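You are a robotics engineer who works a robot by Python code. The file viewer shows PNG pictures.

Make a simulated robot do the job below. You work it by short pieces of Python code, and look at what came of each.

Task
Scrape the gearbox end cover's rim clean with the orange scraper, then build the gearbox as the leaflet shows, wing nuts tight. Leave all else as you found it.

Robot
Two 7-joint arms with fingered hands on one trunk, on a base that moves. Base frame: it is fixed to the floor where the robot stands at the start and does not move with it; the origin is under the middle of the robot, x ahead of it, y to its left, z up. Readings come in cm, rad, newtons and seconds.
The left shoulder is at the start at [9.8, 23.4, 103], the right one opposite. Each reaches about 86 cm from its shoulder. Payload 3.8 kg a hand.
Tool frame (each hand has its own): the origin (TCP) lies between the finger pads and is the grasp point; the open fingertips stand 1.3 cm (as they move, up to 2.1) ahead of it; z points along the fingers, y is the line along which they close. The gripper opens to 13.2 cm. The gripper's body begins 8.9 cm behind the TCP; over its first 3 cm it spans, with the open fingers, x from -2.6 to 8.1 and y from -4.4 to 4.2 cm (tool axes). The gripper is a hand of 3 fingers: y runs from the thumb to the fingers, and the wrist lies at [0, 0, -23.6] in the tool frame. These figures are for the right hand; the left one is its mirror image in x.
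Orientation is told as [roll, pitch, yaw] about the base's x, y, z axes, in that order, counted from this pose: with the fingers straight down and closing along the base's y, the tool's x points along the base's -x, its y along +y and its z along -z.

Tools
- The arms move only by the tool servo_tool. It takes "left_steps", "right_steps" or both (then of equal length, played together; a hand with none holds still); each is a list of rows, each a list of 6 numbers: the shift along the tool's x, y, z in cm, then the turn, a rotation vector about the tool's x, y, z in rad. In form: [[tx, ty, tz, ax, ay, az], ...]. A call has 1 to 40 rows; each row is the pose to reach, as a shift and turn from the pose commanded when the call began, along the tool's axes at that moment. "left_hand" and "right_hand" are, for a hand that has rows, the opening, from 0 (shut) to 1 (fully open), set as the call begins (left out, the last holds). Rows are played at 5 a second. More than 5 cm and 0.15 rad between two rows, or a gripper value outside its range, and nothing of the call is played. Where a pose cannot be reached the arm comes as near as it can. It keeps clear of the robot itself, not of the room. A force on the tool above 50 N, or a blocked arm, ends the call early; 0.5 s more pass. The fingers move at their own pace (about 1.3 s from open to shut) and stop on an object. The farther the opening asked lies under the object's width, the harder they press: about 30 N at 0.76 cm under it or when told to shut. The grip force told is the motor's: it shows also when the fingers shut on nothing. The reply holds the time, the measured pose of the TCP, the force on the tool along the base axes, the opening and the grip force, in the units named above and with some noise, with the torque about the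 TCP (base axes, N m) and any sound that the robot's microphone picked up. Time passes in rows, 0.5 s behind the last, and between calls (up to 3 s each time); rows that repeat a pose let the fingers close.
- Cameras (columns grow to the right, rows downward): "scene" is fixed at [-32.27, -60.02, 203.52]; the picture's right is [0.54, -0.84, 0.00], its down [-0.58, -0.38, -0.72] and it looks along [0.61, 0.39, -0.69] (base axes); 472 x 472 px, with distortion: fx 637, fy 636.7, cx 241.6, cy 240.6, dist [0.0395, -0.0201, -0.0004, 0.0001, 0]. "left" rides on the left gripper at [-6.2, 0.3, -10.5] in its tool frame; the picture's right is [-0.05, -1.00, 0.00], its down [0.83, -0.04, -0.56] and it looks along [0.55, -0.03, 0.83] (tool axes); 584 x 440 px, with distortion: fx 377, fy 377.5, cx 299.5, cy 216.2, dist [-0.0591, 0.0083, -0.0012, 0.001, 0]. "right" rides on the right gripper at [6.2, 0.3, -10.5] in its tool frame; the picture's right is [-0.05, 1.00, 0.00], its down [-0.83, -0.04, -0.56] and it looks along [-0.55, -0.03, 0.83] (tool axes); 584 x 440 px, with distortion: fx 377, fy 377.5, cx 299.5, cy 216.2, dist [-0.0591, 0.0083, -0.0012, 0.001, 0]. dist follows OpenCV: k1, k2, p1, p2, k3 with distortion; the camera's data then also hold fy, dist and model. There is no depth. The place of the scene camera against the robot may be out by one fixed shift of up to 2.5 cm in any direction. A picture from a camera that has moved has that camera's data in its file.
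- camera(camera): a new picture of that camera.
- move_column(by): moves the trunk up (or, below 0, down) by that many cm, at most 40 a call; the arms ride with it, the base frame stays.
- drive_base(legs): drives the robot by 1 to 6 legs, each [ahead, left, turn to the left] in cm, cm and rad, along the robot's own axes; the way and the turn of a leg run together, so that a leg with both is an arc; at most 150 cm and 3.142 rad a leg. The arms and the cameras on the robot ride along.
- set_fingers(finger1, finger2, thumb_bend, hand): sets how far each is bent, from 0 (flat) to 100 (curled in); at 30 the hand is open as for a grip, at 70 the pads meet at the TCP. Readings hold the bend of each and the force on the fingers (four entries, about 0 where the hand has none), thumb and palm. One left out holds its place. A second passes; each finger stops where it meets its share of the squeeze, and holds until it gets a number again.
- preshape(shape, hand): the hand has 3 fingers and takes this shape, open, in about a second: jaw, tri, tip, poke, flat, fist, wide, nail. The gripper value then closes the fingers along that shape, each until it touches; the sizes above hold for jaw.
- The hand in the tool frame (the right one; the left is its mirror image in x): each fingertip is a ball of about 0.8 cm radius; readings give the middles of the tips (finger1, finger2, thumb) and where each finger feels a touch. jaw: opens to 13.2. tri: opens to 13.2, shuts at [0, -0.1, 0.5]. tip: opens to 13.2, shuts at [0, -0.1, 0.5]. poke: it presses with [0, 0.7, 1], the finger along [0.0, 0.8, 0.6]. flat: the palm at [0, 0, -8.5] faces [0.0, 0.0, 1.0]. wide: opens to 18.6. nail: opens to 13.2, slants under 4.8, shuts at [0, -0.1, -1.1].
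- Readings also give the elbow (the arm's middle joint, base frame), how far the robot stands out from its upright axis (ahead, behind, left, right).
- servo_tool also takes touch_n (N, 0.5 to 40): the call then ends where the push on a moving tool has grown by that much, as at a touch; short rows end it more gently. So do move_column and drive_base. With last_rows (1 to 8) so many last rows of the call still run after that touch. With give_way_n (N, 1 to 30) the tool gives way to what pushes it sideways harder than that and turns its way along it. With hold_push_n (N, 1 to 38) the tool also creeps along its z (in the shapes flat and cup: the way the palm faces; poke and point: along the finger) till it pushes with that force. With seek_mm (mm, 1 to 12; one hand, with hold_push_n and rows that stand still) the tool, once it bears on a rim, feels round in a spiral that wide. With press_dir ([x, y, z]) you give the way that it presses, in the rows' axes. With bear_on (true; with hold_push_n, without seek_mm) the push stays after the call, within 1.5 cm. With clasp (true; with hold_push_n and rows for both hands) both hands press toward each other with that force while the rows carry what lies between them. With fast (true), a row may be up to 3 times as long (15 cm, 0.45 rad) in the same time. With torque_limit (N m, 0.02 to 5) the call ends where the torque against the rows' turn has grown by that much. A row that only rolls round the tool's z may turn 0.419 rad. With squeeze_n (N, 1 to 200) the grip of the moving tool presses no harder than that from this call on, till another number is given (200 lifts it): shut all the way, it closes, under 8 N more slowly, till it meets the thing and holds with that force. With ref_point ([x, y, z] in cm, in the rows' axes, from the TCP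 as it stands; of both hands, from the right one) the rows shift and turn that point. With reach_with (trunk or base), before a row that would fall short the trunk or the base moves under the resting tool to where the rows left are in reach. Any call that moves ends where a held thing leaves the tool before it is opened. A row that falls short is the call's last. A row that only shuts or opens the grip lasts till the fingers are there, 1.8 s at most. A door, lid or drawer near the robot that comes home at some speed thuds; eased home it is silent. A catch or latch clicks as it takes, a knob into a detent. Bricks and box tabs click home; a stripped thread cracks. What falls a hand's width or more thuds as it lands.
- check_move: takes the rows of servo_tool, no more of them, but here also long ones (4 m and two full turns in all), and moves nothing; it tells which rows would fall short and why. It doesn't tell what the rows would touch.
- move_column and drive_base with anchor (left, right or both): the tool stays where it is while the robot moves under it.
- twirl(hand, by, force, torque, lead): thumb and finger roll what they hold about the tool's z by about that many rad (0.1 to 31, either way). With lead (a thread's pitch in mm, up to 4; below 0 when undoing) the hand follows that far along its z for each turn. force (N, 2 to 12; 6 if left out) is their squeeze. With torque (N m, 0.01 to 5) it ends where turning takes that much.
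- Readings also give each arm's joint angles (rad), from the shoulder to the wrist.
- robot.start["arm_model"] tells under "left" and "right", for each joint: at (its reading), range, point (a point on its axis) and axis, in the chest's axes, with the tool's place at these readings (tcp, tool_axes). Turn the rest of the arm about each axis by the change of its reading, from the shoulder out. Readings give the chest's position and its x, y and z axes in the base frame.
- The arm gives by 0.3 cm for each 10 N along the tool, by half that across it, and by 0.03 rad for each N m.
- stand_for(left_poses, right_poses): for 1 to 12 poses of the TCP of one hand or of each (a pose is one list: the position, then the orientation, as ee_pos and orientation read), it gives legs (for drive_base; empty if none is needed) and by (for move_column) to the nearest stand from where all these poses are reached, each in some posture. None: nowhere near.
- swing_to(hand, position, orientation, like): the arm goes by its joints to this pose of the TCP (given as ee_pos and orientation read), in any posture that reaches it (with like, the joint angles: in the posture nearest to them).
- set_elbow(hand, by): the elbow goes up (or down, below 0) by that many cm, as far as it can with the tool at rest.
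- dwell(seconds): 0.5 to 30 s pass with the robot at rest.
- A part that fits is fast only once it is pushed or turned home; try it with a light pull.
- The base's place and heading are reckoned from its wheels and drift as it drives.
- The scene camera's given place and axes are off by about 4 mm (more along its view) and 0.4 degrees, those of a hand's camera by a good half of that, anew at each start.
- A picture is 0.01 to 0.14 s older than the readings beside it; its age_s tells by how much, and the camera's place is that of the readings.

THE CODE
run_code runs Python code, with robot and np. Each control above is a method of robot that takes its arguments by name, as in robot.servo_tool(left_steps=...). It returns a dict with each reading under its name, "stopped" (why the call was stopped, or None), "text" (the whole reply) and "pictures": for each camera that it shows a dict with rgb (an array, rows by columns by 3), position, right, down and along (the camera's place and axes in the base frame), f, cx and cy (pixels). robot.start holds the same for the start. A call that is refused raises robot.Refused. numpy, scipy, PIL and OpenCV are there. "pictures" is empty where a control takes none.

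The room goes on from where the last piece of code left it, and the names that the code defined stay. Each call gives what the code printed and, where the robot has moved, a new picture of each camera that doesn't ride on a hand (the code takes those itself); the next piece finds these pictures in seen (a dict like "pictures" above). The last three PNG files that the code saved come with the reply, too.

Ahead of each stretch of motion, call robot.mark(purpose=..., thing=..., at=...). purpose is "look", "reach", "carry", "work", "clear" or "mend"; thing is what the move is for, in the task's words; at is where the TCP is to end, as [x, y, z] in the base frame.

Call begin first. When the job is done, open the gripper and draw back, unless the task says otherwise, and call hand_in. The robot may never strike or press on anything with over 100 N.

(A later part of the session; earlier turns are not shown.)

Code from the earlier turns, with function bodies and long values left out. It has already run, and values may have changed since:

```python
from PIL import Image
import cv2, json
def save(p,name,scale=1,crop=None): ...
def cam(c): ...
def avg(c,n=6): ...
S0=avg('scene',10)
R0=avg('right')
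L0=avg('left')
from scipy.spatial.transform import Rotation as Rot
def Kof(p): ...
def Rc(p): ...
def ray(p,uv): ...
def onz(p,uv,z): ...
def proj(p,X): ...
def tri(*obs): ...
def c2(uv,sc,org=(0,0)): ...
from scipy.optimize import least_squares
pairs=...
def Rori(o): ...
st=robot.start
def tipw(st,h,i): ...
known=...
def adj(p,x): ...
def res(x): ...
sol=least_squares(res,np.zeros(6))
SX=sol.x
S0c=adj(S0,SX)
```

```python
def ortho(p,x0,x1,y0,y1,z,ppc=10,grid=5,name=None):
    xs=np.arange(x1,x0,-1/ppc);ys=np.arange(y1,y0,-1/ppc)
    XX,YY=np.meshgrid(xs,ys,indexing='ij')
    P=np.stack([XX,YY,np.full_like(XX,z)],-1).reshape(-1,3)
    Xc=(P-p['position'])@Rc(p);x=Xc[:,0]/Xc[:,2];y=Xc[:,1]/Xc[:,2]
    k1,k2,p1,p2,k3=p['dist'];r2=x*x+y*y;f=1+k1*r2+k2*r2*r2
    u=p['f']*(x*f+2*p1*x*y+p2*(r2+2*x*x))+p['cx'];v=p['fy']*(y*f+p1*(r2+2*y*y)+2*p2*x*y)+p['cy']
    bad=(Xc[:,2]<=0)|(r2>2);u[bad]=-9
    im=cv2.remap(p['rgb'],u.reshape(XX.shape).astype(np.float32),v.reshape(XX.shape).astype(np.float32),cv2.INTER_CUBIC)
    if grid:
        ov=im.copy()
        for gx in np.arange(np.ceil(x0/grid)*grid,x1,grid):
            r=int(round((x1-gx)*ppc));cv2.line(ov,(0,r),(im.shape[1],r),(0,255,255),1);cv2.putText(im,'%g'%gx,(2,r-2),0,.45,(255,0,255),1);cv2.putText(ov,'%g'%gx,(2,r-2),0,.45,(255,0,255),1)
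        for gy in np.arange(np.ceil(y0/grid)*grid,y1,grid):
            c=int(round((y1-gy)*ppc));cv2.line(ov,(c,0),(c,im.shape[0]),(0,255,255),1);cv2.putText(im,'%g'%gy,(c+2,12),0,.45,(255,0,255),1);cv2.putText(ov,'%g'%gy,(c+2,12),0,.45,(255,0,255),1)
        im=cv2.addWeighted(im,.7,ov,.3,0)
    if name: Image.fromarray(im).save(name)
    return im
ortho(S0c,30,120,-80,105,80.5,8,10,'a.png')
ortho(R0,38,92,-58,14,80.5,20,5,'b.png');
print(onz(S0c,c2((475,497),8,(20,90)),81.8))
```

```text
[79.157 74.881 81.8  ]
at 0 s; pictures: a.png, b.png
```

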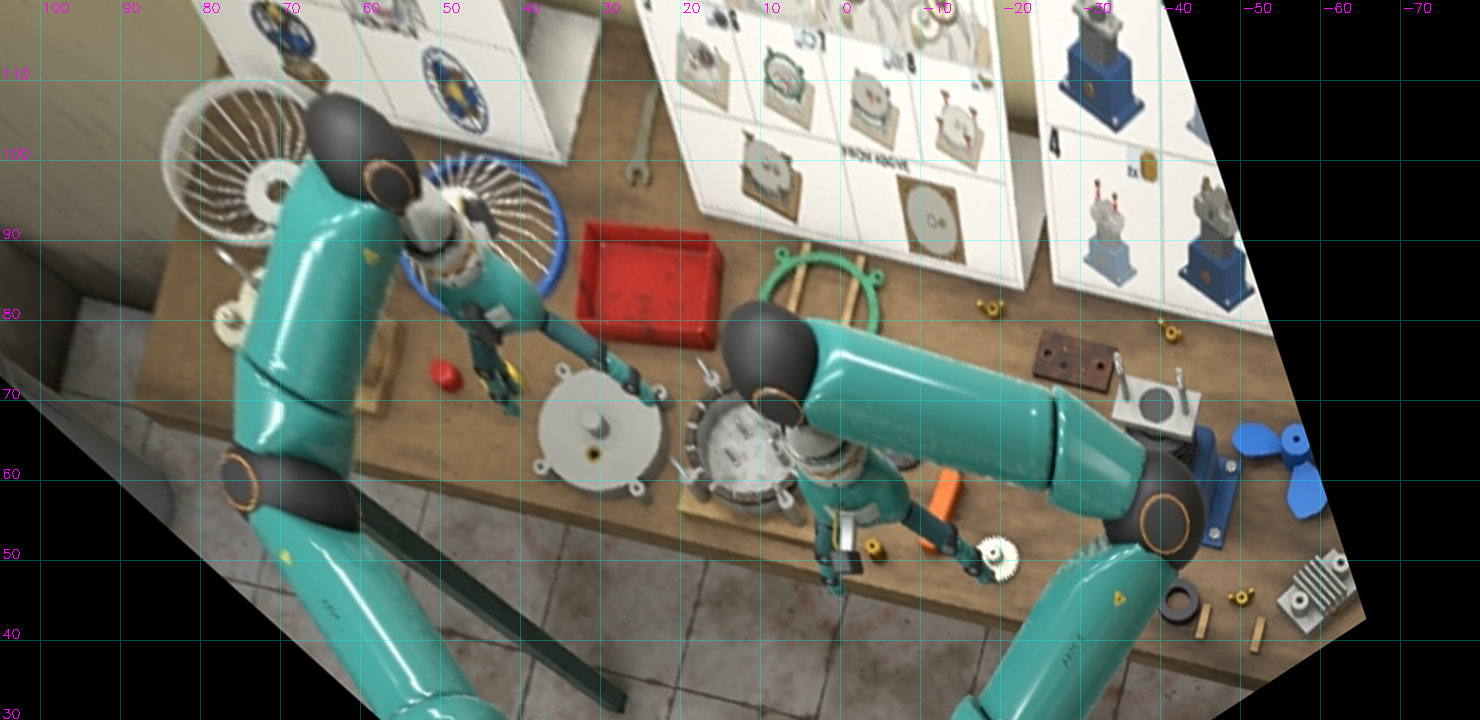

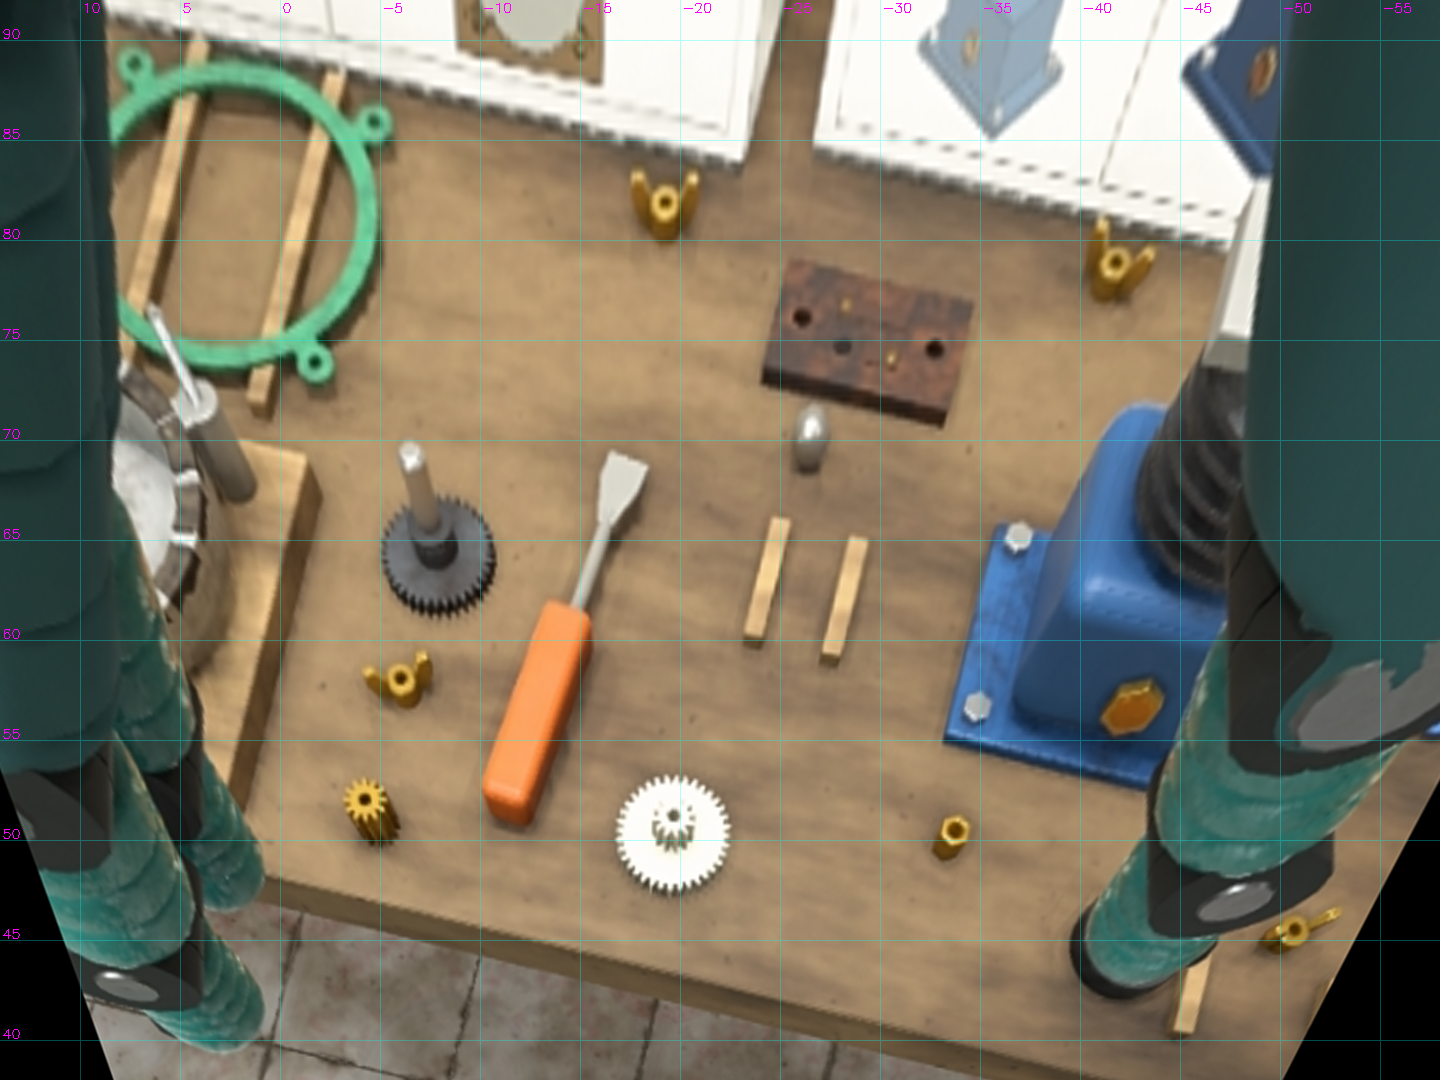

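```python
r=robot.camera(camera='right');print(r['text'][:1500]);print(r.keys())
AM=robot.start['arm_model']
def fk(h,q,full=False):
    m=AM[h];R=np.eye(3);t=np.zeros(3);ax=[];pt=[]
    for i in range(7):
        a=np.array(m['axis'][i]);a=a/np.linalg.norm(a);p=np.array(m['point'][i])
        ax.append(R@a);pt.append(R@p+t)
        Ri=Rot.from_rotvec(a*(q[i]-m['at'][i])).as_matrix()
        t=R@(p-Ri@p)+t;R=R@Ri
    P=R@np.array(m['tcp'])+t;Rt=R@np.array(m['tool_axes']).T
    return (P,Rt,np.array(ax),np.array(pt)) if full else (P,Rt)
print(fk('right',st['right_joint angles']))
print(onz(L0,c2((650,345),2),5),onz(L0,c2((780,350),2),5))
for P in ([56,-13,81],[61.7,9.1,86],[78,-41.4,81],[80.9,-19.2,81],[45.3,-50.2,81]):
    r=robot.stand_for(right_poses=[P+[0,0,-0.23]]);print(P,{k:v for k,v in r.items() if k in('legs','by')} if r else r)
for P in ([79,75,81],[65,30,83],[81,3,81]):
    r=robot.stand_for(left_poses=[P+[0,0,-0.23]]);print(P,{k:v for k,v in r.items() if k in('legs','by')} if r else r)
```

```text
taken
dict_keys(['stopped', 'text', 'taken', 'pictures'])
(array([ 21.582, -18.921,  16.314]), array([[-0.857,  0.001,  0.516],
       [ 0.   ,  1.   , -0.001],
       [-0.516, -0.001, -0.857]]))
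[11.513 10.758  5.   ] [11.733 -9.144  5.   ]
[56, -13, 81] {'legs': [], 'by': 0.0}
[61.7, 9.1, 86] {'legs': [[15.0, 0.0, 0.0]], 'by': 0.0}
[78, -41.4, 81] {'legs': [[22.5, 0.0, 0.0]], 'by': 0.0}
[80.9, -19.2, 81] {'legs': [[22.5, 0.0, 0.0]], 'by': 0.0}
[45.3, -50.2, 81] {'legs': [], 'by': 0.0}
[79, 75, 81] {'legs': [[30.0, 22.5, 0.0]], 'by': 0.0}
[65, 30, 83] {'legs': [[7.5, 0.0, 0.0]], 'by': 0.0}
[81, 3, 81] {'legs': [[22.5, -15.0, 0.0]], 'by': 0.0}
at 0 s; pictures: scene
```

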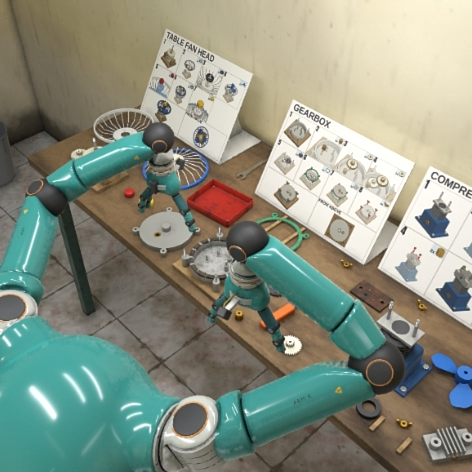

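```python
def Rz(a): return Rot.from_euler('z',a).as_matrix()
def Ry(a): return Rot.from_euler('y',a).as_matrix()
def Rx(a): return Rot.from_euler('x',a).as_matrix()
D0=np.diag([-1.,1,-1])
def Rt(yaw,pitch=0,roll=0): return Rz(yaw)@Ry(pitch)@Rx(roll)@D0
def chest_at(b,dz=0,bow=0.54,cx=4.9):
    return np.array([b[0],b[1],0])+Rz(b[2])@np.array([cx,0,102.43+dz]),Rz(b[2])@Ry(bow)
def ik(h,ch,P,R,q0,w=0.02):
    cp,cR=ch;Pc=cR.T@(np.array(P)-cp);Rcc=cR.T@R
    rg=np.array(AM[h]['range']);lo=rg[:,0]+.02;hi=rg[:,1]-.02;q0=np.clip(q0,lo+1e-3,hi-1e-3)
    def f(q):
        p,r=fk(h,q);return np.r_[p-Pc,20*Rot.from_matrix(r@Rcc.T).as_rotvec(),w*(q-q0),0.3*np.maximum(0,.3-np.minimum(q-lo,hi-q))]
    s=least_squares(f,q0,bounds=(lo,hi),max_nfev=40)
    p,r,ax,pt=fk(h,s.x,True)
    return s.x,np.linalg.norm(s.fun[:6]),cp+cR@pt[3]
C=np.array([61.66,9.14,85.])
def scr_pose(phi,sgn,al=0.7,L=10,skew=0.0,r=6.8):
    T=C+r*np.array([np.cos(phi),np.sin(phi),0]);yaw=phi+sgn*(np.pi/2-skew)
    R=Rt(yaw,al);return T-R@np.array([-L,0,0.6]),R
for b,dz,bow,cx in (((20,18,-.23),0,.54,4.9),((20,18,-.23),8,.35,2),((14,14,-.23),0,.54,4.9)):
    ch=chest_at(b,dz,bow,cx);q=np.array(st['right_joint angles']);print(b,dz)
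    for sgn,phis in((-1,np.radians(np.arange(190,-11,-25))),(1,np.radians(np.arange(170,371,25)))):
        for ph in phis:
            P,R=scr_pose(ph,sgn);q,e,el=ik('right',ch,P,R,q);print(int(np.degrees(ph)),q,round(e,2),el.round())
```

```text
(20, 18, -0.23) 0
190 [ 2.724  0.611 -1.763  2.03   1.939 -1.773 -1.762] 0.0 [ 50. -11. 123.]
165 [ 2.737  0.509 -1.808  1.841  2.22  -1.786 -1.475] 0.0 [ 51.  -8. 122.]
140 [ 2.714  0.446 -1.846  1.651  2.461 -1.778 -1.2  ] 0.0 [ 51.  -6. 121.]
115 [ 2.609  0.445 -1.787  1.492  2.597 -1.767 -0.857] 0.0 [ 53.  -7. 118.]
90 [ 2.422  0.49  -1.583  1.392  2.568 -1.725 -0.43 ] 0.0 [ 55. -10. 113.]
65 [ 2.332  0.562 -1.493  1.374  2.544 -1.561 -0.097] 0.0 [ 55. -13. 111.]
40 [ 2.324  0.678 -1.521  1.444  2.543 -1.303  0.19 ] 0.0 [ 54. -16. 112.]
14 [ 2.368  0.816 -1.611  1.584  2.507 -0.999  0.507] 0.0 [ 52. -20. 114.]
-10 [ 2.472  0.943 -1.758  1.764  2.361 -0.693  0.948] 0.0 [ 49. -23. 116.]
170 [ 2.65   1.039 -1.824  2.266  2.005 -0.463  1.514] 0.0 [ 45. -24. 121.]
195 [ 2.386  1.115 -1.572  2.165  2.357 -0.814  0.785] 0.0 [ 46. -28. 115.]
220 [ 2.293  1.081 -1.494  2.001  2.51  -1.183  0.291] 0.0 [ 47. -27. 113.]
245 [ 2.269  0.982 -1.477  1.81   2.523 -1.543 -0.099] 0.0 [ 49. -25. 112.]
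270 [ 2.489  0.835 -1.791  1.623  2.568 -1.729 -0.649] 0.0 [ 51. -20. 117.]
295 [ 2.692  0.614 -2.113  1.465  2.559 -1.786 -1.237] 0.0 [ 51. -12. 121.]
320 [ 2.744  0.466 -2.18   1.375  2.399 -1.794 -1.659] 0.0 [ 51.  -7. 122.]
345 [ 2.735  0.41  -2.09   1.373  2.146 -1.766 -1.952] 0.0 [ 51.  -5. 121.]
370 [ 2.695  0.416 -1.93   1.459  1.86  -1.726 -2.179] 0.0 [ 52.  -5. 120.]
(20, 18, -0.23) 8
190 [ 2.352  0.497 -1.813  1.963  1.749 -1.694 -1.731] 0.0 [ 50. -10. 125.]
165 [ 2.385  0.394 -1.855  1.767  2.061 -1.688 -1.479] 0.0 [ 51.  -6. 125.]
140 [ 2.368  0.331 -1.881  1.564  2.322 -1.688 -1.241] 0.0 [ 51.  -5. 124.]
115 [ 2.309  0.314 -1.874  1.386  2.513 -1.671 -0.974] 0.0 [ 52.  -5. 122.]
90 [ 2.174  0.357 -1.739  1.268  2.544 -1.633 -0.62 ] 0.0 [ 53.  -7. 119.]
65 [ 2.082  0.432 -1.64   1.24   2.544 -1.488 -0.292] 0.0 [ 53. -10. 117.]
40 [ 2.044  0.545 -1.62   1.311  2.543 -1.244  0.013] 0.0 [ 52. -14. 116.]
14 [ 2.073  0.679 -1.697  1.459  2.542 -0.922  0.322] 0.0 [ 51. -18. 118.]
-10 [ 2.176  0.796 -1.859  1.65   2.471 -0.562  0.72 ] 0.0 [ 49. -20. 122.]
170 [ 2.483  0.813 -2.136  2.181  2.273 -0.127  1.118] 0.0 [ 45. -18. 130.]
195 [ 2.18   0.967 -1.824  2.075  2.429 -0.623  0.508] 0.0 [ 45. -25. 123.]
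220 [ 2.078  0.946 -1.716  1.902  2.511 -1.043  0.061] 0.0 [ 46. -25. 120.]
245 [ 2.058  0.849 -1.692  1.701  2.492 -1.412 -0.316] 0.0 [ 48. -23. 119.]
270 [ 2.096  0.71  -1.736  1.502  2.408 -1.688 -0.714] 0.0 [ 50. -19. 119.]
295 [ 2.331  0.483 -2.114  1.334  2.476 -1.697 -1.299] 0.0 [ 51. -10. 124.]
320 [ 2.393  0.33  -2.204  1.24   2.345 -1.69  -1.702] 0.0 [ 51.  -5. 124.]
345 [ 2.423  0.256 -2.178  1.245  2.136 -1.619 -1.993] 0.0 [ 51.  -2. 124.]
370 [ 2.452  0.24  -2.11   1.346  1.906 -1.5   -2.205] 0.0 [ 50.  -1. 125.]
(14, 14, -0.23) 0
190 [ 2.722  0.459 -1.82   1.722  1.918 -1.767 -1.937] 0.0 [ 45. -10. 122.]
165 [ 2.76   0.328 -1.912  1.499  2.236 -1.807 -1.685] 0.0 [ 45.  -6. 121.]
140 [ 2.758  0.222 -2.014  1.26   2.541 -1.845 -1.446] 0.0 [ 45.  -3. 120.]
115 [ 2.606  0.21  -1.887  1.042  2.633 -1.921 -1.042] 0.0 [ 47.  -4. 116.]
90 [ 2.455  0.229 -1.684  0.891  2.609 -1.896 -0.622] 0.0 [ 49.  -5. 112.]
65 [ 2.361  0.294 -1.536  0.87   2.56  -1.741 -0.252] 0.0 [ 50.  -8. 110.]
40 [ 2.323  0.423 -1.507  0.993  2.543 -1.471  0.083] 0.0 [ 50. -13. 110.]
14 [ 2.344  0.585 -1.58   1.201  2.528 -1.133  0.424] 0.0 [ 49. -17. 112.]
-10 [ 2.444  0.731 -1.743  1.437  2.459 -0.777  0.835] 0.0 [ 46. -21. 115.]
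170 [ 2.649  0.853 -1.854  1.998  2.235 -0.464  1.285] 0.0 [ 43. -23. 121.]
195 [ 2.406  0.92  -1.609  1.895  2.431 -0.849  0.685] 0.0 [ 44. -27. 115.]
220 [ 2.306  0.879 -1.51   1.716  2.524 -1.246  0.234] 0.0 [ 45. -26. 112.]
245 [ 2.28   0.77  -1.483  1.494  2.512 -1.63  -0.16 ] 0.0 [ 47. -23. 111.]
270 [ 2.489  0.603 -1.841  1.255  2.607 -1.829 -0.762] 0.0 [ 47. -17. 116.]
295 [ 2.632  0.365 -2.187  1.031  2.626 -1.925 -1.388] 0.0 [ 47.  -9. 118.]
320 [ 2.664  0.198 -2.312  0.879  2.49  -1.926 -1.877] 0.0 [ 47.  -4. 117.]
345 [ 2.686  0.125 -2.284  0.863  2.283 -1.82  -2.226] 0.0 [ 46.  -1. 117.]
370 [ 2.677  0.165 -2.067  0.993  1.952 -1.708 -2.429] 0.0 [ 46.  -2. 117.]
at 0 s; pictures: none, as the robot has not moved
```

```python
print('comp stud',onz(S0c,c2((652,497),8,(310,240)),100),onz(S0c,c2((864,643),8,(310,240)),100))
print('comp plate corner',tri((S0c,c2((537,652),8,(310,240))),(R0,c2((277,708),2))))
print('comp bolts',tri((S0c,c2((1140,1000),3)),(R0,c2((368,629),2))),onz(R0,c2((368,629),2),81),onz(R0,c2((368,537),2),81),onz(S0c,c2((927,1012),8,(310,240)),81),onz(S0c,c2((747,1192),8,(310,240)),81))
for z in (90,95,100): print('fan shaft',onz(S0c,c2((590,390),8,(20,90)),z))
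print('fan board',onz(S0c,c2((615,808),8,(20,90)),81.5),onz(S0c,c2((868,675),8,(20,90)),81.5))
for b in ((20,18,-.23),(21,16,-.15),(21,15,-.1),(22,18,-.2)):
    ch=chest_at(b);print(b)
    for h,P,yaw in (('left',[79,75,82],0.5),('left',[65,30,83],0),('left',[61.7,9,87],0),('right',[50.6,-4.8,81.5],0),('right',[50,-19.6,81.5],0),('right',[58.5,-13.5,81.5],-.3),('right',[78,-41.4,82],0),('right',[80.9,-19.2,82],0),('right',[81,3,82],0),('right',[45.3,-50.2,82],0)):
        q,e,el=ik(h,ch,P,Rt(yaw),np.array(st[h+'_joint angles']));print('  ',h,P,q,round(e,2),el.round())
```

```text
comp stud [ 58.465 -38.462 100.   ] [ 56.814 -45.023 100.   ]
comp plate corner (array([ 57.685, -36.639,  92.687]), [0.22, 0.22])
comp bolts (array([ 64.079, -36.288,  81.513]), [0.03, 0.03]) [ 64.609 -36.551  81.   ] [ 56.318 -34.62   81.   ] [ 61.417 -48.843  81.   ] [ 53.009 -46.838  81.   ]
fan shaft [79.135 66.918 90.   ]
fan shaft [74.218 61.357 95.   ]
fan shaft [ 69.3    55.795 100.   ]
fan board [67.731 57.227 81.5  ] [79.056 54.464 81.5  ]
(20, 18, -0.23)
   left [79, 75, 82] [ 1.497  1.809 -1.218  0.988 -1.224  1.455 -1.268] 0.0 [ 50.  66. 108.]
   left [65, 30, 83] [ 1.621  1.391 -0.846  2.254 -1.464  1.69  -0.078] 0.0 [ 60.  59. 103.]
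   left [61.7, 9, 87] [ 2.111  0.776 -1.172  1.907 -1.423  1.689  0.274] 0.0 [ 67.  38. 107.]
   right [50.6, -4.8, 81.5] [ 1.712  1.198 -0.946  2.439  1.648 -1.697 -0.167] 0.0 [ 43. -33. 101.]
   right [50, -19.6, 81.5] [ 1.101  1.632 -0.406  2.335  1.688 -1.62  -0.751] 0.0 [ 28. -39. 103.]
   right [58.5, -13.5, 81.5] [ 1.714  1.366 -1.01   2.128  1.638 -1.618 -0.325] 0.0 [ 39. -36. 104.]
   right [78, -41.4, 82] [ 1.977  0.86  -0.865  0.19   1.167 -1.611 -2.047] 1.16 [ 51. -24. 104.]
   right [80.9, -19.2, 82] [ 1.994  0.863 -1.216  0.916  1.55  -1.637 -1.305] 0.0 [ 51. -24. 104.]
   right [81, 3, 82] [ 2.077  0.499 -1.201  0.947  1.507 -1.657 -0.905] 0.0 [ 56. -13. 103.]
   right [45.3, -50.2, 82] [ 1.723  2.059 -1.477  1.562  1.91  -1.326 -1.919] 0.0 [ 19. -38. 112.]
(21, 16, -0.15)
   left [79, 75, 82] [ 1.511  1.679 -1.08   0.889 -1.359  1.537 -1.303] 0.0 [ 51.  65. 106.]
   left [65, 30, 83] [ 1.674  1.345 -0.896  2.24  -1.47   1.689 -0.121] 0.0 [ 59.  59. 103.]
   left [61.7, 9, 87] [ 2.123  0.729 -1.172  1.915 -1.422  1.689  0.25 ] 0.0 [ 66.  38. 107.]
   right [50.6, -4.8, 81.5] [ 1.435  1.025 -0.598  2.493  1.638 -1.987 -0.021] 0.56 [ 48. -32.  93.]
   right [50, -19.6, 81.5] [ 0.703  1.768 -0.048  2.433  1.741 -1.513 -0.684] 0.0 [ 29. -41. 106.]
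   right [58.5, -13.5, 81.5] [ 1.522  1.414 -0.792  2.243  1.635 -1.678 -0.218] 0.0 [ 41. -38. 102.]
   right [78, -41.4, 82] [ 1.864  1.154 -1.107  0.64   1.508 -1.646 -1.808] 0.0 [ 50. -32. 104.]
   right [80.9, -19.2, 82] [ 1.915  1.033 -1.159  1.166  1.554 -1.649 -1.155] 0.0 [ 53. -28. 103.]
   right [81, 3, 82] [ 2.039  0.632 -1.2    1.149  1.529 -1.66  -0.76 ] 0.0 [ 58. -16. 103.]
   right [45.3, -50.2, 82] [ 1.868  2.235 -1.651  1.695  1.883 -1.31  -1.892] 0.0 [ 19. -38. 112.]
(21, 15, -0.1)
   left [79, 75, 82] [ 1.576  1.564 -1.029  0.778 -1.468  1.593 -1.346] 0.0 [ 51.  64. 105.]
   left [65, 30, 83] [ 1.716  1.306 -0.938  2.204 -1.477  1.688 -0.162] 0.0 [ 57.  59. 103.]
   left [61.7, 9, 87] [ 2.132  0.697 -1.175  1.894 -1.426  1.689  0.213] 0.0 [ 65.  38. 107.]
   right [50.6, -4.8, 81.5] [ 1.425  1.038 -0.587  2.493  1.669 -1.987  0.026] 1.25 [ 50. -32.  93.]
   right [50, -19.6, 81.5] [ 0.69   2.2   -0.241  2.483  1.893 -1.069 -0.762] 0.0 [ 30. -37. 119.]
   right [58.5, -13.5, 81.5] [ 1.433  1.447 -0.699  2.288  1.642 -1.689 -0.173] 0.0 [ 42. -38. 101.]
   right [78, -41.4, 82] [ 1.803  1.282 -1.108  0.808  1.563 -1.633 -1.72 ] 0.0 [ 49. -34. 104.]
   right [80.9, -19.2, 82] [ 1.88   1.112 -1.141  1.253  1.566 -1.646 -1.101] 0.0 [ 53. -30. 103.]
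   right [81, 3, 82] [ 2.021  0.696 -1.199  1.219  1.538 -1.658 -0.706] 0.0 [ 60. -18. 103.]
   right [45.3, -50.2, 82] [ 1.772  2.321 -1.624  1.747  1.922 -1.26  -1.9  ] 0.0 [ 19. -38. 114.]
(22, 18, -0.2)
   left [79, 75, 82] [ 1.559  1.844 -1.291  1.093 -1.216  1.427 -1.23 ] 0.0 [ 50.  68. 109.]
   left [65, 30, 83] [ 1.653  1.356 -0.869  2.299 -1.459  1.692 -0.026] 0.0 [ 61.  59. 103.]
   left [61.7, 9, 87] [ 2.124  0.726 -1.169  1.932 -1.42   1.689  0.321] 0.0 [ 68.  38. 107.]
   right [50.6, -4.8, 81.5] [ 1.417  1.041 -0.578  2.493  1.638 -1.987 -0.094] 0.53 [ 46. -32.  93.]
   right [50, -19.6, 81.5] [ 0.727  1.689 -0.039  2.399  1.713 -1.597 -0.748] 0.0 [ 28. -39. 104.]
   right [58.5, -13.5, 81.5] [ 1.592  1.436 -0.883  2.226  1.646 -1.635 -0.284] 0.0 [ 40. -37. 103.]
   right [78, -41.4, 82] [ 1.915  1.025 -1.061  0.425  1.415 -1.655 -1.944] 0.0 [ 51. -28. 104.]
   right [80.9, -19.2, 82] [ 1.933  0.996 -1.172  1.126  1.553 -1.647 -1.206] 0.0 [ 52. -27. 103.]
   right [81, 3, 82] [ 2.038  0.615 -1.191  1.156  1.521 -1.666 -0.788] 0.0 [ 58. -16. 103.]
   right [45.3, -50.2, 82] [ 1.808  2.159 -1.594  1.615  1.908 -1.31  -1.949] 0.0 [ 19. -37. 112.]
at 0 s; pictures: none, as the robot has not moved
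```

```python
from scipy.spatial.transform import Slerp
from scipy.ndimage import gaussian_filter1d
ST=dict(robot.start)
def upd(r,show=None):
    for k,v in r.items():
        if k not in('pictures',): ST[k]=v
    if show: rep(r,show)
    return r
def rep(r,h):
    print('t',r.get('time'),'stopped:',r.get('stopped'))
    for hh in ([h] if h in('left','right') else ['left','right']):
        print(' ',hh,'P',r[hh+'_ee_pos'],'o',r[hh+'_orientation'],'F',r[hh+'_contact_force'],'T',r[hh+'_torque'],'open',r[hh+'_opening'],'grip',r[hh+'_finger_force'],'ff',r[hh+'_finger forces'],'\n    tips',r[hh+'_fingertips'],'q',r[hh+'_joint angles'],'el',r[hh+'_elbow'])
    for l in r['text'].split('\n'):
        if not l.startswith(('left_','right_','time','trunk travel','robot x','stands out','chest')) and l.strip(): print('  |',l)
def pose(h): return np.array(ST[h+'_ee_pos'],float),Rori(ST[h+'_orientation'])
def mkpath(P0,R0_,wps,v=3.6,w=0.12,rnd=2.0,n=None,ease=True):
    Ps=[np.array(P0,float)]+[np.array(p,float) for p,_ in wps];Rs=[R0_]+[r for _,r in wps]
    d=[max(np.linalg.norm(Ps[i+1]-Ps[i])/v,Rot.from_matrix(Rs[i].T@Rs[i+1]).magnitude()/w,1e-3) for i in range(len(wps))]
    s=np.r_[0,np.cumsum(d)];N=600;ss=np.linspace(0,s[-1],N)
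    PP=np.stack([np.interp(ss,s,np.array(Ps)[:,k]) for k in range(3)],1)
    sl=Slerp(s,Rot.from_matrix(Rs))
    if len(wps)>1 and rnd>0:
        sg=min(rnd/v/s[-1]*N,N/8);pad=min(int(4*sg)+1,N-1)
        ext=np.r_[2*PP[0]-PP[pad:0:-1],PP,2*PP[-1]-PP[-2:-pad-2:-1]]
        PP=gaussian_filter1d(ext,sg,axis=0)[pad:-pad]
    n0=int(np.ceil(s[-1]))+(2 if ease else 0); n=max(n or 0,n0)
    if ease:
        vel=np.minimum(1,np.minimum(np.arange(n)+1,n-np.arange(n))/2.6)
    else: vel=np.ones(n)
    u=np.cumsum(vel)/vel.sum()
    return [(np.array([np.interp(x*s[-1],ss,PP[:,k]) for k in range(3)]),sl(min(x,1)*s[-1]).as_matrix()) for x in u]
def torows(P0,R0_,poses): return [[float(a) for a in np.r_[R0_.T@(P-P0),Rot.from_matrix(R0_.T@R).as_rotvec()]] for P,R in poses]
def rows_for(h,wps,**k):
    P0,R0_=pose(h);return torows(P0,R0_,mkpath(P0,R0_,wps,**k))
def go(h,wps,hand=None,v=3.6,w=0.12,rnd=2.0,n=None,ease=True,hold=0,show=True,**kw):
    rows=rows_for(h,wps,v=v,w=w,rnd=rnd,n=n,ease=ease);rows+=[rows[-1]]*hold
    a={h+'_steps':rows}
    if hand is not None:a[h+'_hand']=hand
    return upd(robot.servo_tool(**a,**kw),h if show else None)
def go2(lw,rw,lh=None,rh=None,v=3.6,w=0.12,rnd=2.0,**kw):
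    n=max(len(rows_for('left',lw,v=v,w=w,rnd=rnd)),len(rows_for('right',rw,v=v,w=w,rnd=rnd)))
    a=dict(left_steps=rows_for('left',lw,v=v,w=w,rnd=rnd,n=n),right_steps=rows_for('right',rw,v=v,w=w,rnd=rnd,n=n))
    if lh is not None:a['left_hand']=lh
    if rh is not None:a['right_hand']=rh
    return upd(robot.servo_tool(**a,**kw),'both')
def chk(h,wps,**k):
    r=robot.check_move(**{h+'_steps':rows_for(h,wps,**k)});print(r['text'][:900]);return r
def avg(c,n=6):
    ps=[cam(c) for _ in range(n)]
    p=dict(ps[0]); p['rgb']=np.mean([q['rgb'].astype(float) for q in ps],0).round().astype(np.uint8)
    p['position']=np.mean([q['position'] for q in ps],0);p['psd']=np.std([q['position'] for q in ps],0)
    U,_,Vt=np.linalg.svd(np.mean([Rc(q) for q in ps],0));M=U@Vt
    p['right'],p['down'],p['along']=M[:,0],M[:,1],M[:,2]
    if c!='scene': p['tool']=pose(c)
    return p
robot.mark(purpose='reach',thing='orange scraper',at=[45.3,-8.2,105.4])
r=upd(robot.drive_base(legs=[[16.2,19.6,-0.23]]),'both');print(r['robot x, y, heading'],r['chest position'],r['stands out'])
L1=avg('left');R1=avg('right');print(L1['psd'],R1['psd'])
save(L1,'l.png',2);save(R1,'r.png',2)
```

```text
t 2.7 stopped: None
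  left P [78.59, 24.47, 97.07] o [0.001, -0.001, -0.229] F [-0.2, 0.6, -0.4] T [-0.01, -0.03, 0.01] open 13.21 grip 0.0 ff [0.1, 0.0, 0.1, 0.0, 0.0, 0.0] 
    tips [[-1.14, 7.42, 0.51], [1.25, 7.38, 0.51], [-0.02, -7.59, 0.43]] q [2.066, 1.077, -0.937, 1.435, -1.485, 1.988, -0.703] el [63.76, 47.27, 108.6]
  right P [45.11, -8.32, 105.36] o [-0.001, -0.002, -0.228] F [0.2, -0.1, 0.3] T [0.02, 0.04, 0.0] open 13.18 grip 0.0 ff [0.1, 0.0, 0.0, 0.0, 0.1, 0.0] 
    tips [[1.14, 7.39, 0.47], [-1.22, 7.39, 0.53], [0.0, -7.49, 0.32]] q [2.257, 1.339, -0.716, 2.173, 2.342, -2.011, 0.047] el [38.26, -33.72, 114.57]
[18.17, 17.43, -0.23] [23.18, 16.17, 102.5] [65.9, 28.3, 47.1, 52.4]
[0. 0. 0.] [0. 0. 0.]
at 3 s; pictures: scene, l.png, r.png
```

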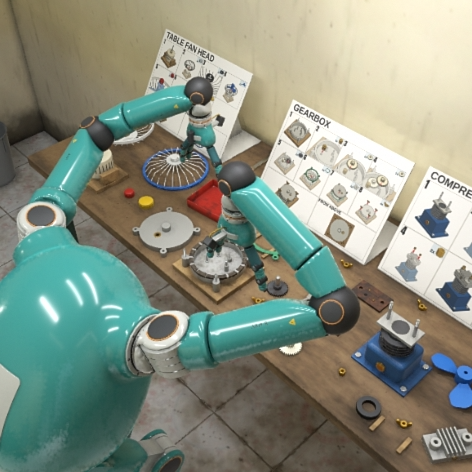

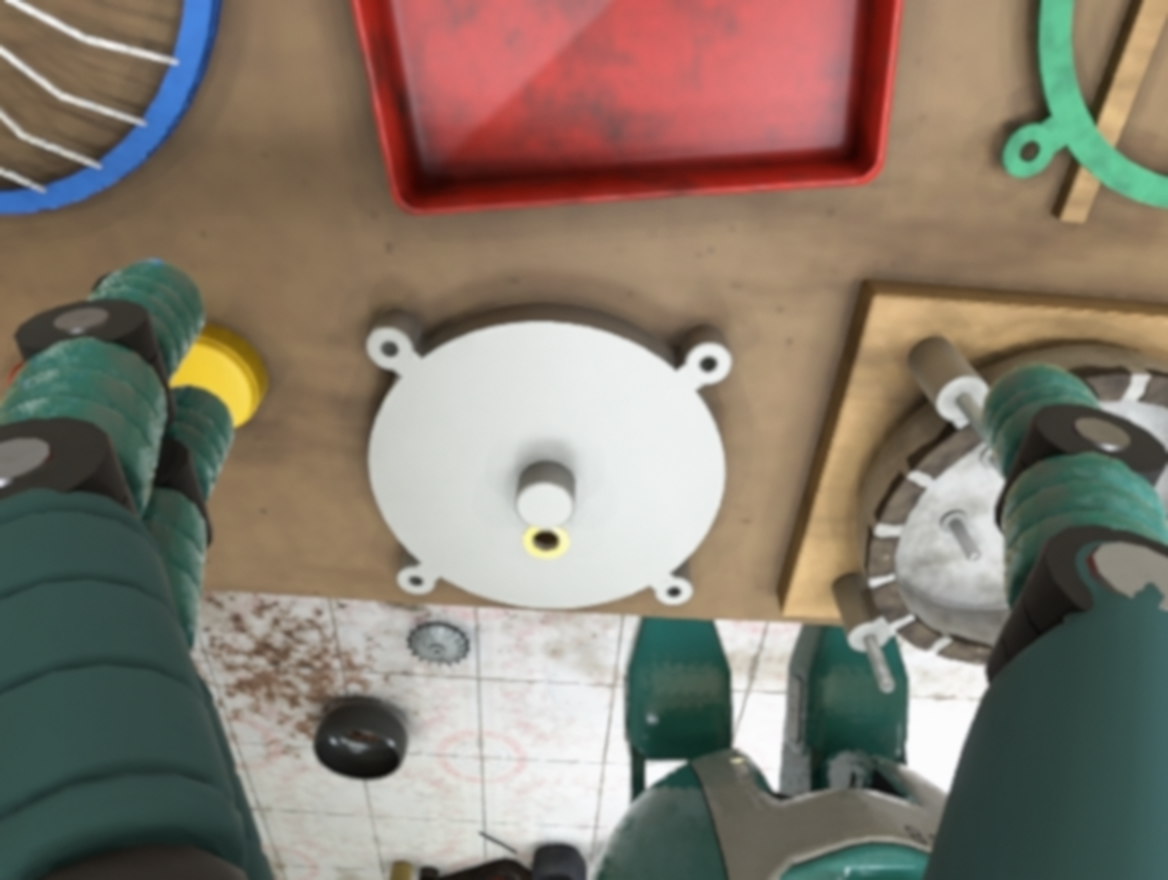

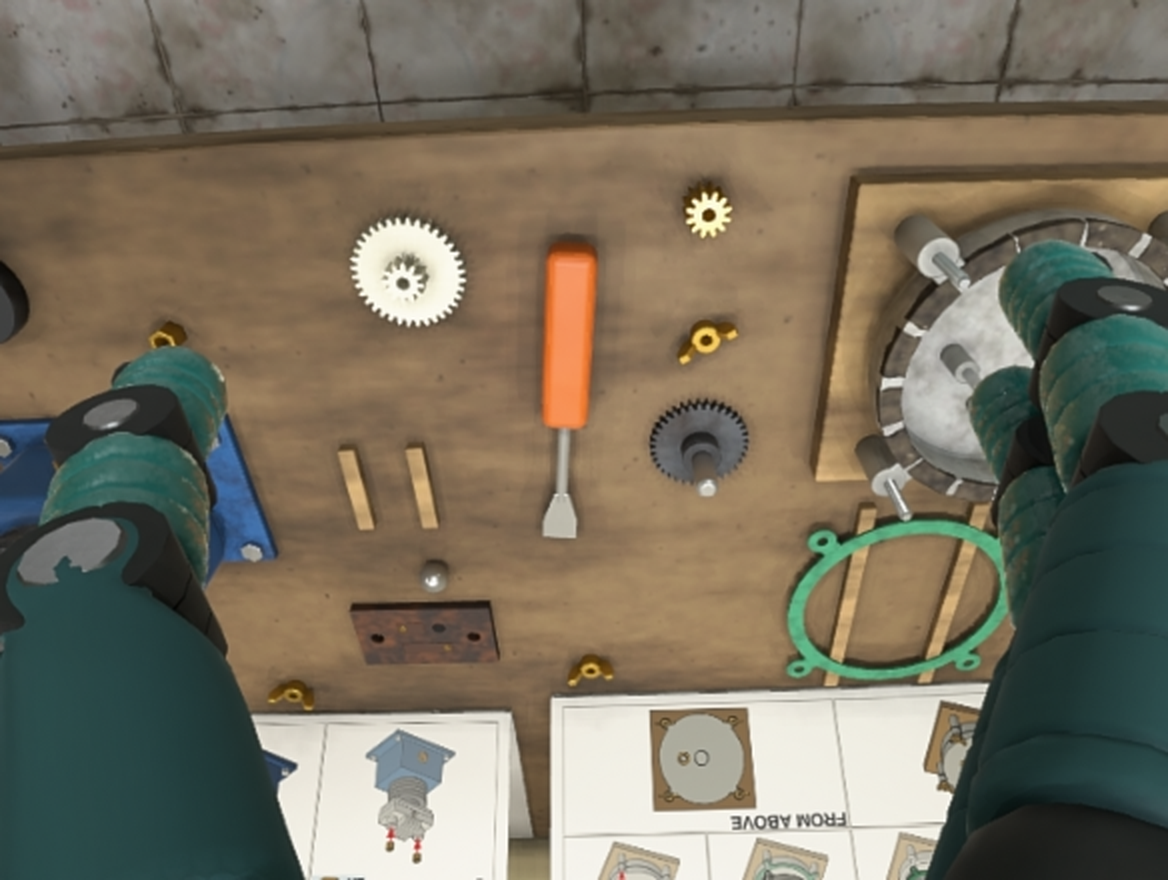

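```python
def crop(p,box,sc,name,grid=True):
    im=Image.fromarray(p['rgb']).crop(box);im=np.array(im.resize((im.width*sc,im.height*sc),Image.BICUBIC))
    if grid:
        for x in range((box[0]//10+1)*10,box[2],10):
            c=int((x-box[0]+.5)*sc);cv2.line(im,(c,0),(c,8),(255,0,255),1)
            if x%20==0:cv2.putText(im,str(x),(c-12,20),0,.4,(255,0,255),1)
        for y in range((box[1]//10+1)*10,box[3],10):
            c=int((y-box[1]+.5)*sc);cv2.line(im,(0,c),(8,c),(255,0,255),1)
            if y%20==0:cv2.putText(im,str(y),(10,c+4),0,.4,(255,0,255),1)
    Image.fromarray(im).save(name)
crop(R1,(160,80,400,290),6,'a.png');crop(R0,(260,185,460,345),6,'b.png');crop(R1,(390,75,584,350),5,'c.png')
```

```text
at 3 s; pictures: a.png, b.png, c.png
```

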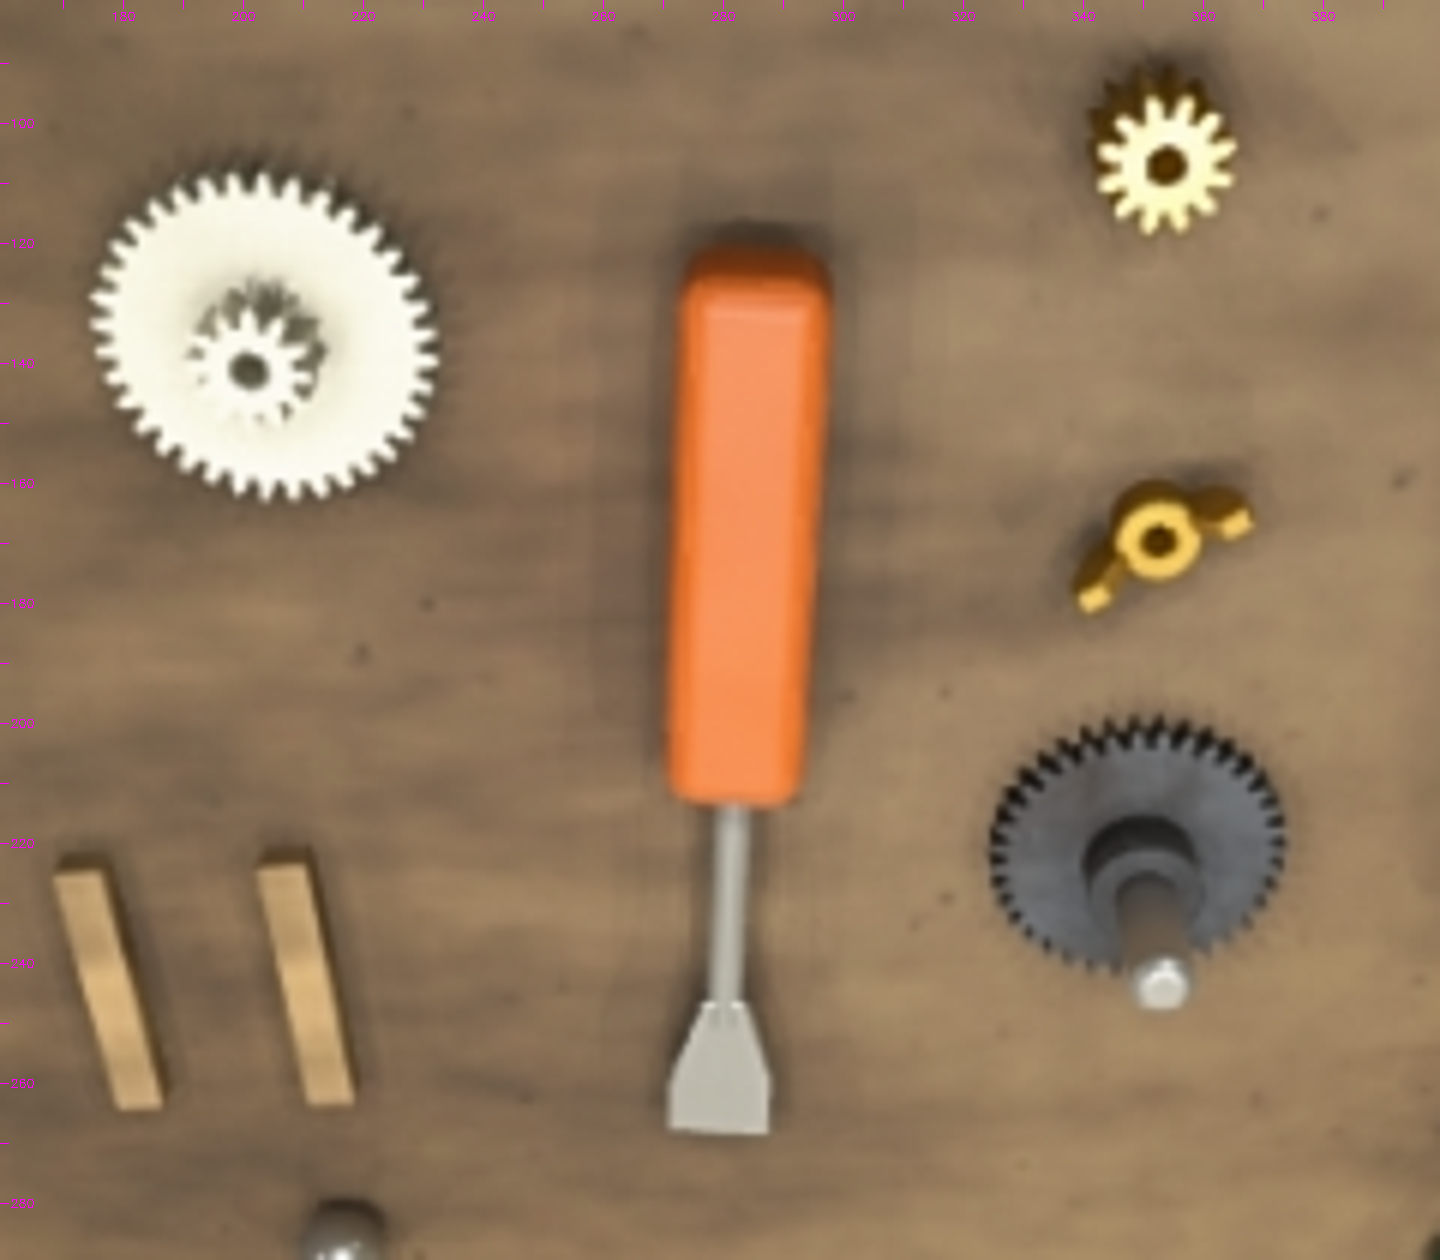

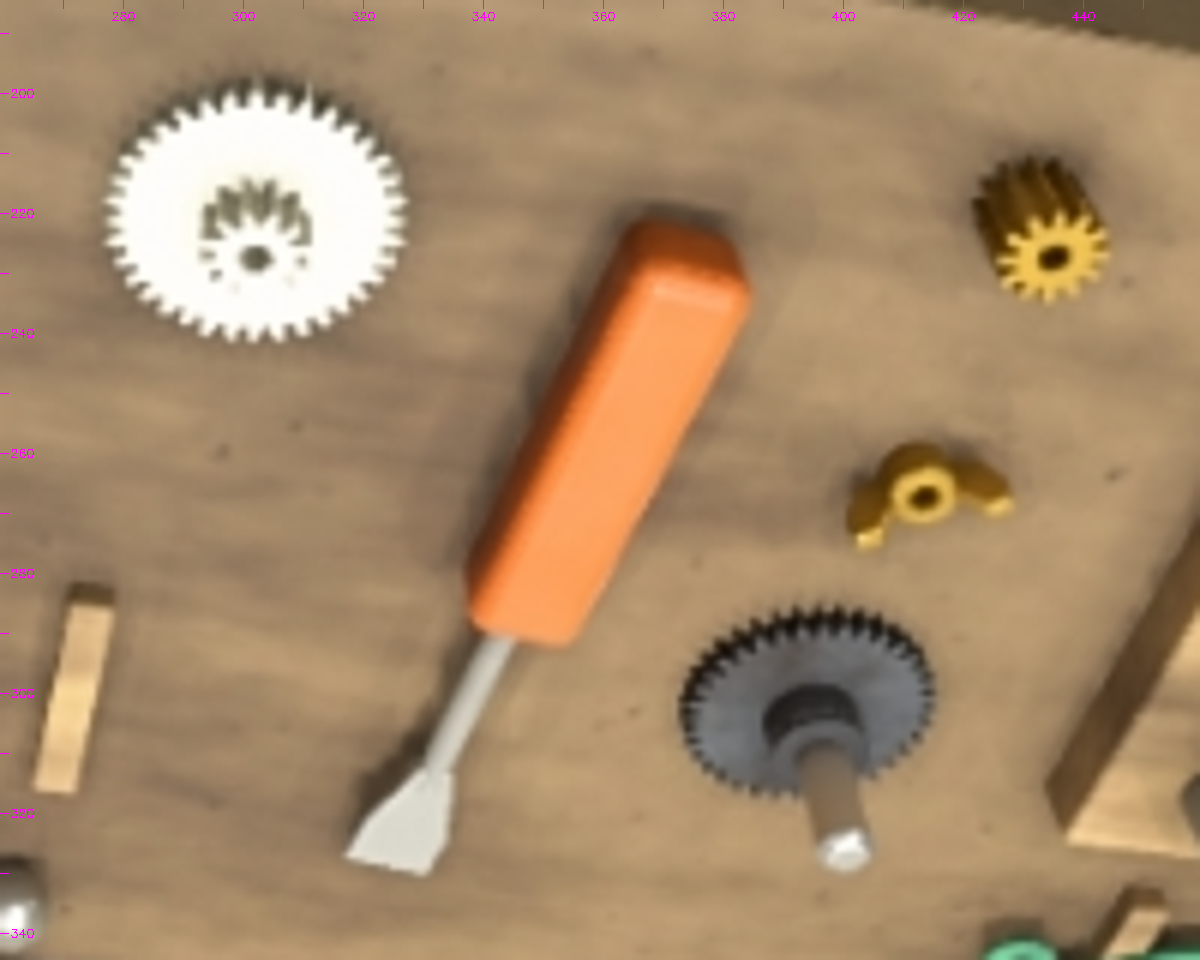

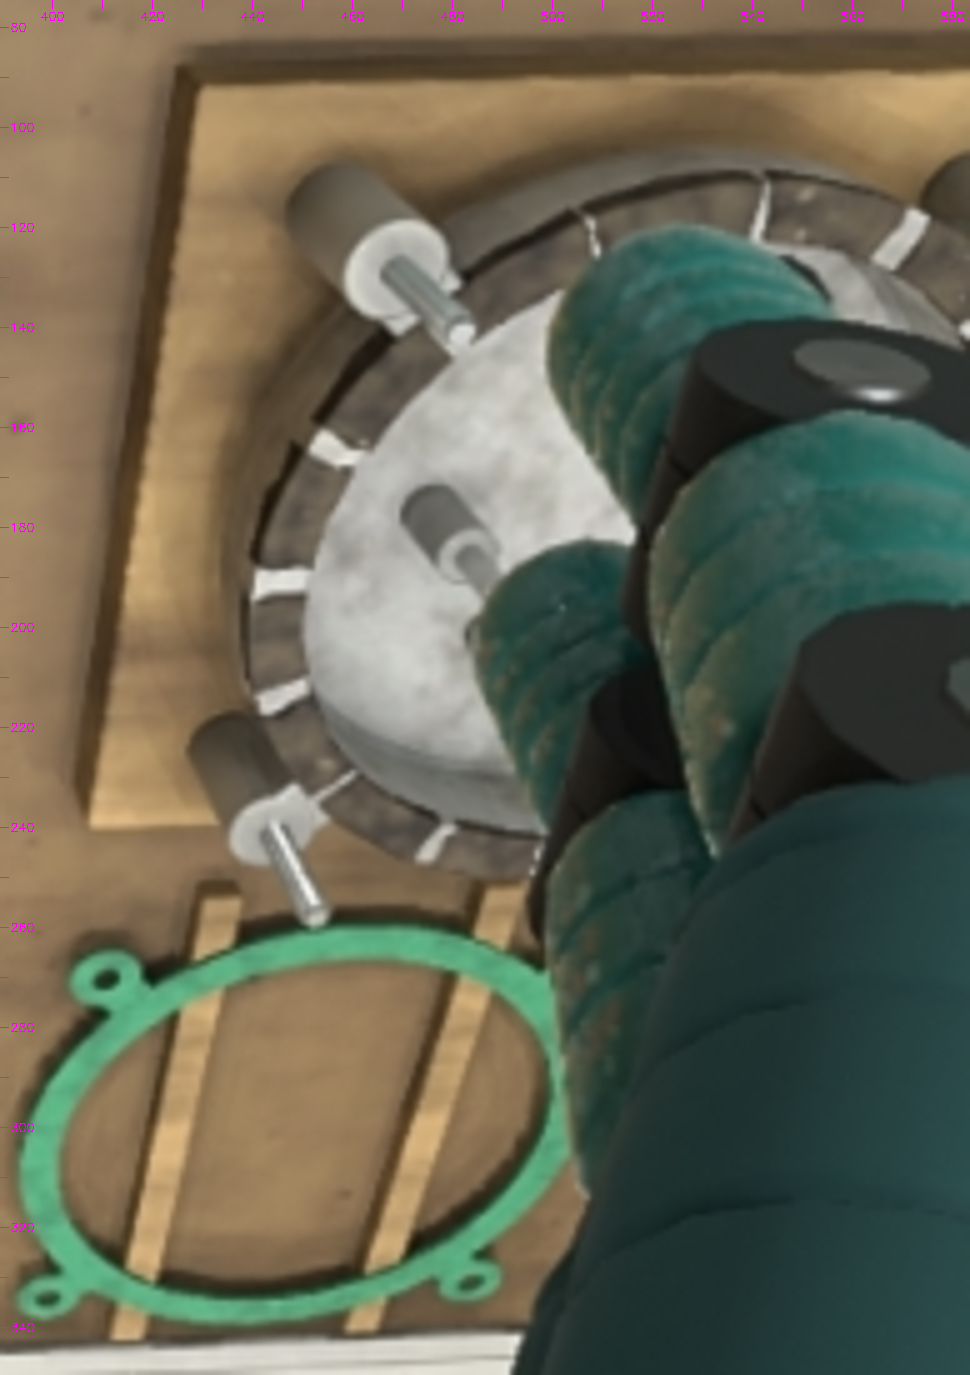

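```python
a=lambda u:c2(u,6,(160,80));b=lambda u:c2(u,6,(260,185));c=lambda u:c2(u,5,(390,75));d=lambda u:c2(u,4,(250,180))
M={'spot1':(a((1399,481)),b((1113,473))),'spot2':(a((428,603)),b((297,427))),'spot3':(a((362,653)),b((222,452))),'spot4':(a((946,898)),b((634,711))),'spot5':(a((1319,213)),b((1127,282))),
'pinion':(a((1166,165)),b((1054,257))),'white':(a((249,371)),b((256,258))),'W1':(a((1159,540)),b((925,496))),'W1a':(a((1094,598)),b((870,538))),'W1b':(a((1236,522)),b((999,505))),
'shaft':(a((1162,985)),b((846,849))),'tipL':(a((668,1129)),b((346,855))),'tipR':(a((768,1133)),b((429,875))),'neck':(a((724,1003)),b((436,770))),'hback':(a((758,308)),b((693,293))),
'gask1':(c((106,979)),d((719,664))),'gask2':(c((47,1299)),d((604,846))),'gask3':(c((470,1282)),d((873,869))),'stud':(c((314,913)),d((917,691))),'studb':(c((270,826)),d((887,622))),'boardc':(c((90,828)),d((753,580))),
'W2':(c2((590,669),2),d((257,803))),'W3':(c2((293,694),2),c2((347,746),2))}
for k,(u,v) in M.items(): print(k,*tri((R1,u),(R0,v)))
print('handle front top',onz(R1,a((735,803)),81.9))
print('lid ear',tri((L0,c2((481,121),2)),(L1,c2((674,591),2))),tri((L0,c2((94,14),2)),(L1,c2((416,580),2))))
print('stud',tri((L0,c2((326,448),4,(300,0))),(L1,c2((886,685),2))),tri((L0,c2((292,386),4,(300,0))),(L1,c2((871,637),2))))
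print('stud NR',tri((L0,c2((975,615),4,(300,0))),(R1,c((396,269)))),tri((L0,c2((1070,686),4,(300,0))),(R1,c((461,333)))))
```

```text
spot1 [57.77  -2.053 80.36 ] [0.03, 0.03]
spot2 [ 55.373 -18.958  80.505] [0.11, 0.11]
spot3 [ 56.036 -20.519  80.405] [0.11, 0.11]
spot4 [ 64.08  -11.752  80.484] [0.07, 0.07]
spot5 [52.71  -2.625 80.458] [0.06, 0.06]
pinion [50.638 -4.925 82.336] [0.06, 0.06]
white [ 49.898 -19.54   82.248] [0.1, 0.1]
W1 [57.24  -6.281 81.359] [0.06, 0.06]
W1a [57.571 -7.555 82.171] [0.05, 0.05]
W1b [56.889 -5.01  82.097] [0.07, 0.07]
shaft [63.815 -7.984 84.833] [0.05, 0.05]
tipL [ 67.22  -18.345  81.638] [0.06, 0.06]
tipR [ 67.782 -16.439  81.793] [0.1, 0.1]
neck [ 64.458 -16.284  81.659] [0.06, 0.06]
hback [ 51.174 -11.49   82.193] [0.09, 0.09]
gask1 [72.382 -2.215 81.583] [0.05, 0.05]
gask2 [83.984 -5.157 81.566] [0.07, 0.07]
gask3 [86.726  6.415 81.589] [0.04, 0.04]
stud [65.673  1.079 87.885] [0.03, 0.03]
studb [65.345  0.972 85.522] [0.06, 0.06]
boardc [66.961 -2.109 82.341] [0.0, 0.0]
W2 [ 79.954 -19.163  81.541] [0.13, 0.13]
W3 [ 77.023 -40.934  81.529] [0.17, 0.17]
handle front top [ 59.945 -14.598  81.9  ]
lid ear (array([58.168, 24.668, 81.639]), [0.08, 0.08]) (array([60.92 , 36.756, 81.506]), [0.04, 0.04])
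stud (array([57.117, 16.351, 87.532]), [0.09, 0.09]) (array([57.24 , 16.344, 85.049]), [0.17, 0.17])
stud NR (array([54.196,  4.314, 84.692]), [0.13, 0.13]) (array([54.259,  4.343, 87.412]), [0.13, 0.13])
at 3 s; pictures: none, as the robot has not moved
```

```python
S1=avg('scene',24)
src=np.float32([c2(u,8,(250,92)) for u in((347,58),(1322,568),(914,1385),(38,806))])
H=cv2.getPerspectiveTransform(src,np.float32([(0,0),(1500,0),(1500,1200),(0,1200)]))
g=S1['rgb'].astype(np.float32);g=np.clip(g+1.2*(g-cv2.GaussianBlur(g,(0,0),1.0)),0,255).astype(np.uint8)
im=cv2.warpPerspective(g,H,(1500,1200),flags=cv2.INTER_LANCZOS4)
im=(255*(im/255.)**1.8).astype(np.uint8)
Image.fromarray(im).save('a.png')
crop(S1,(60,130,260,290),7,'b.png')
```

```text
at 3 s; pictures: a.png, b.png
```

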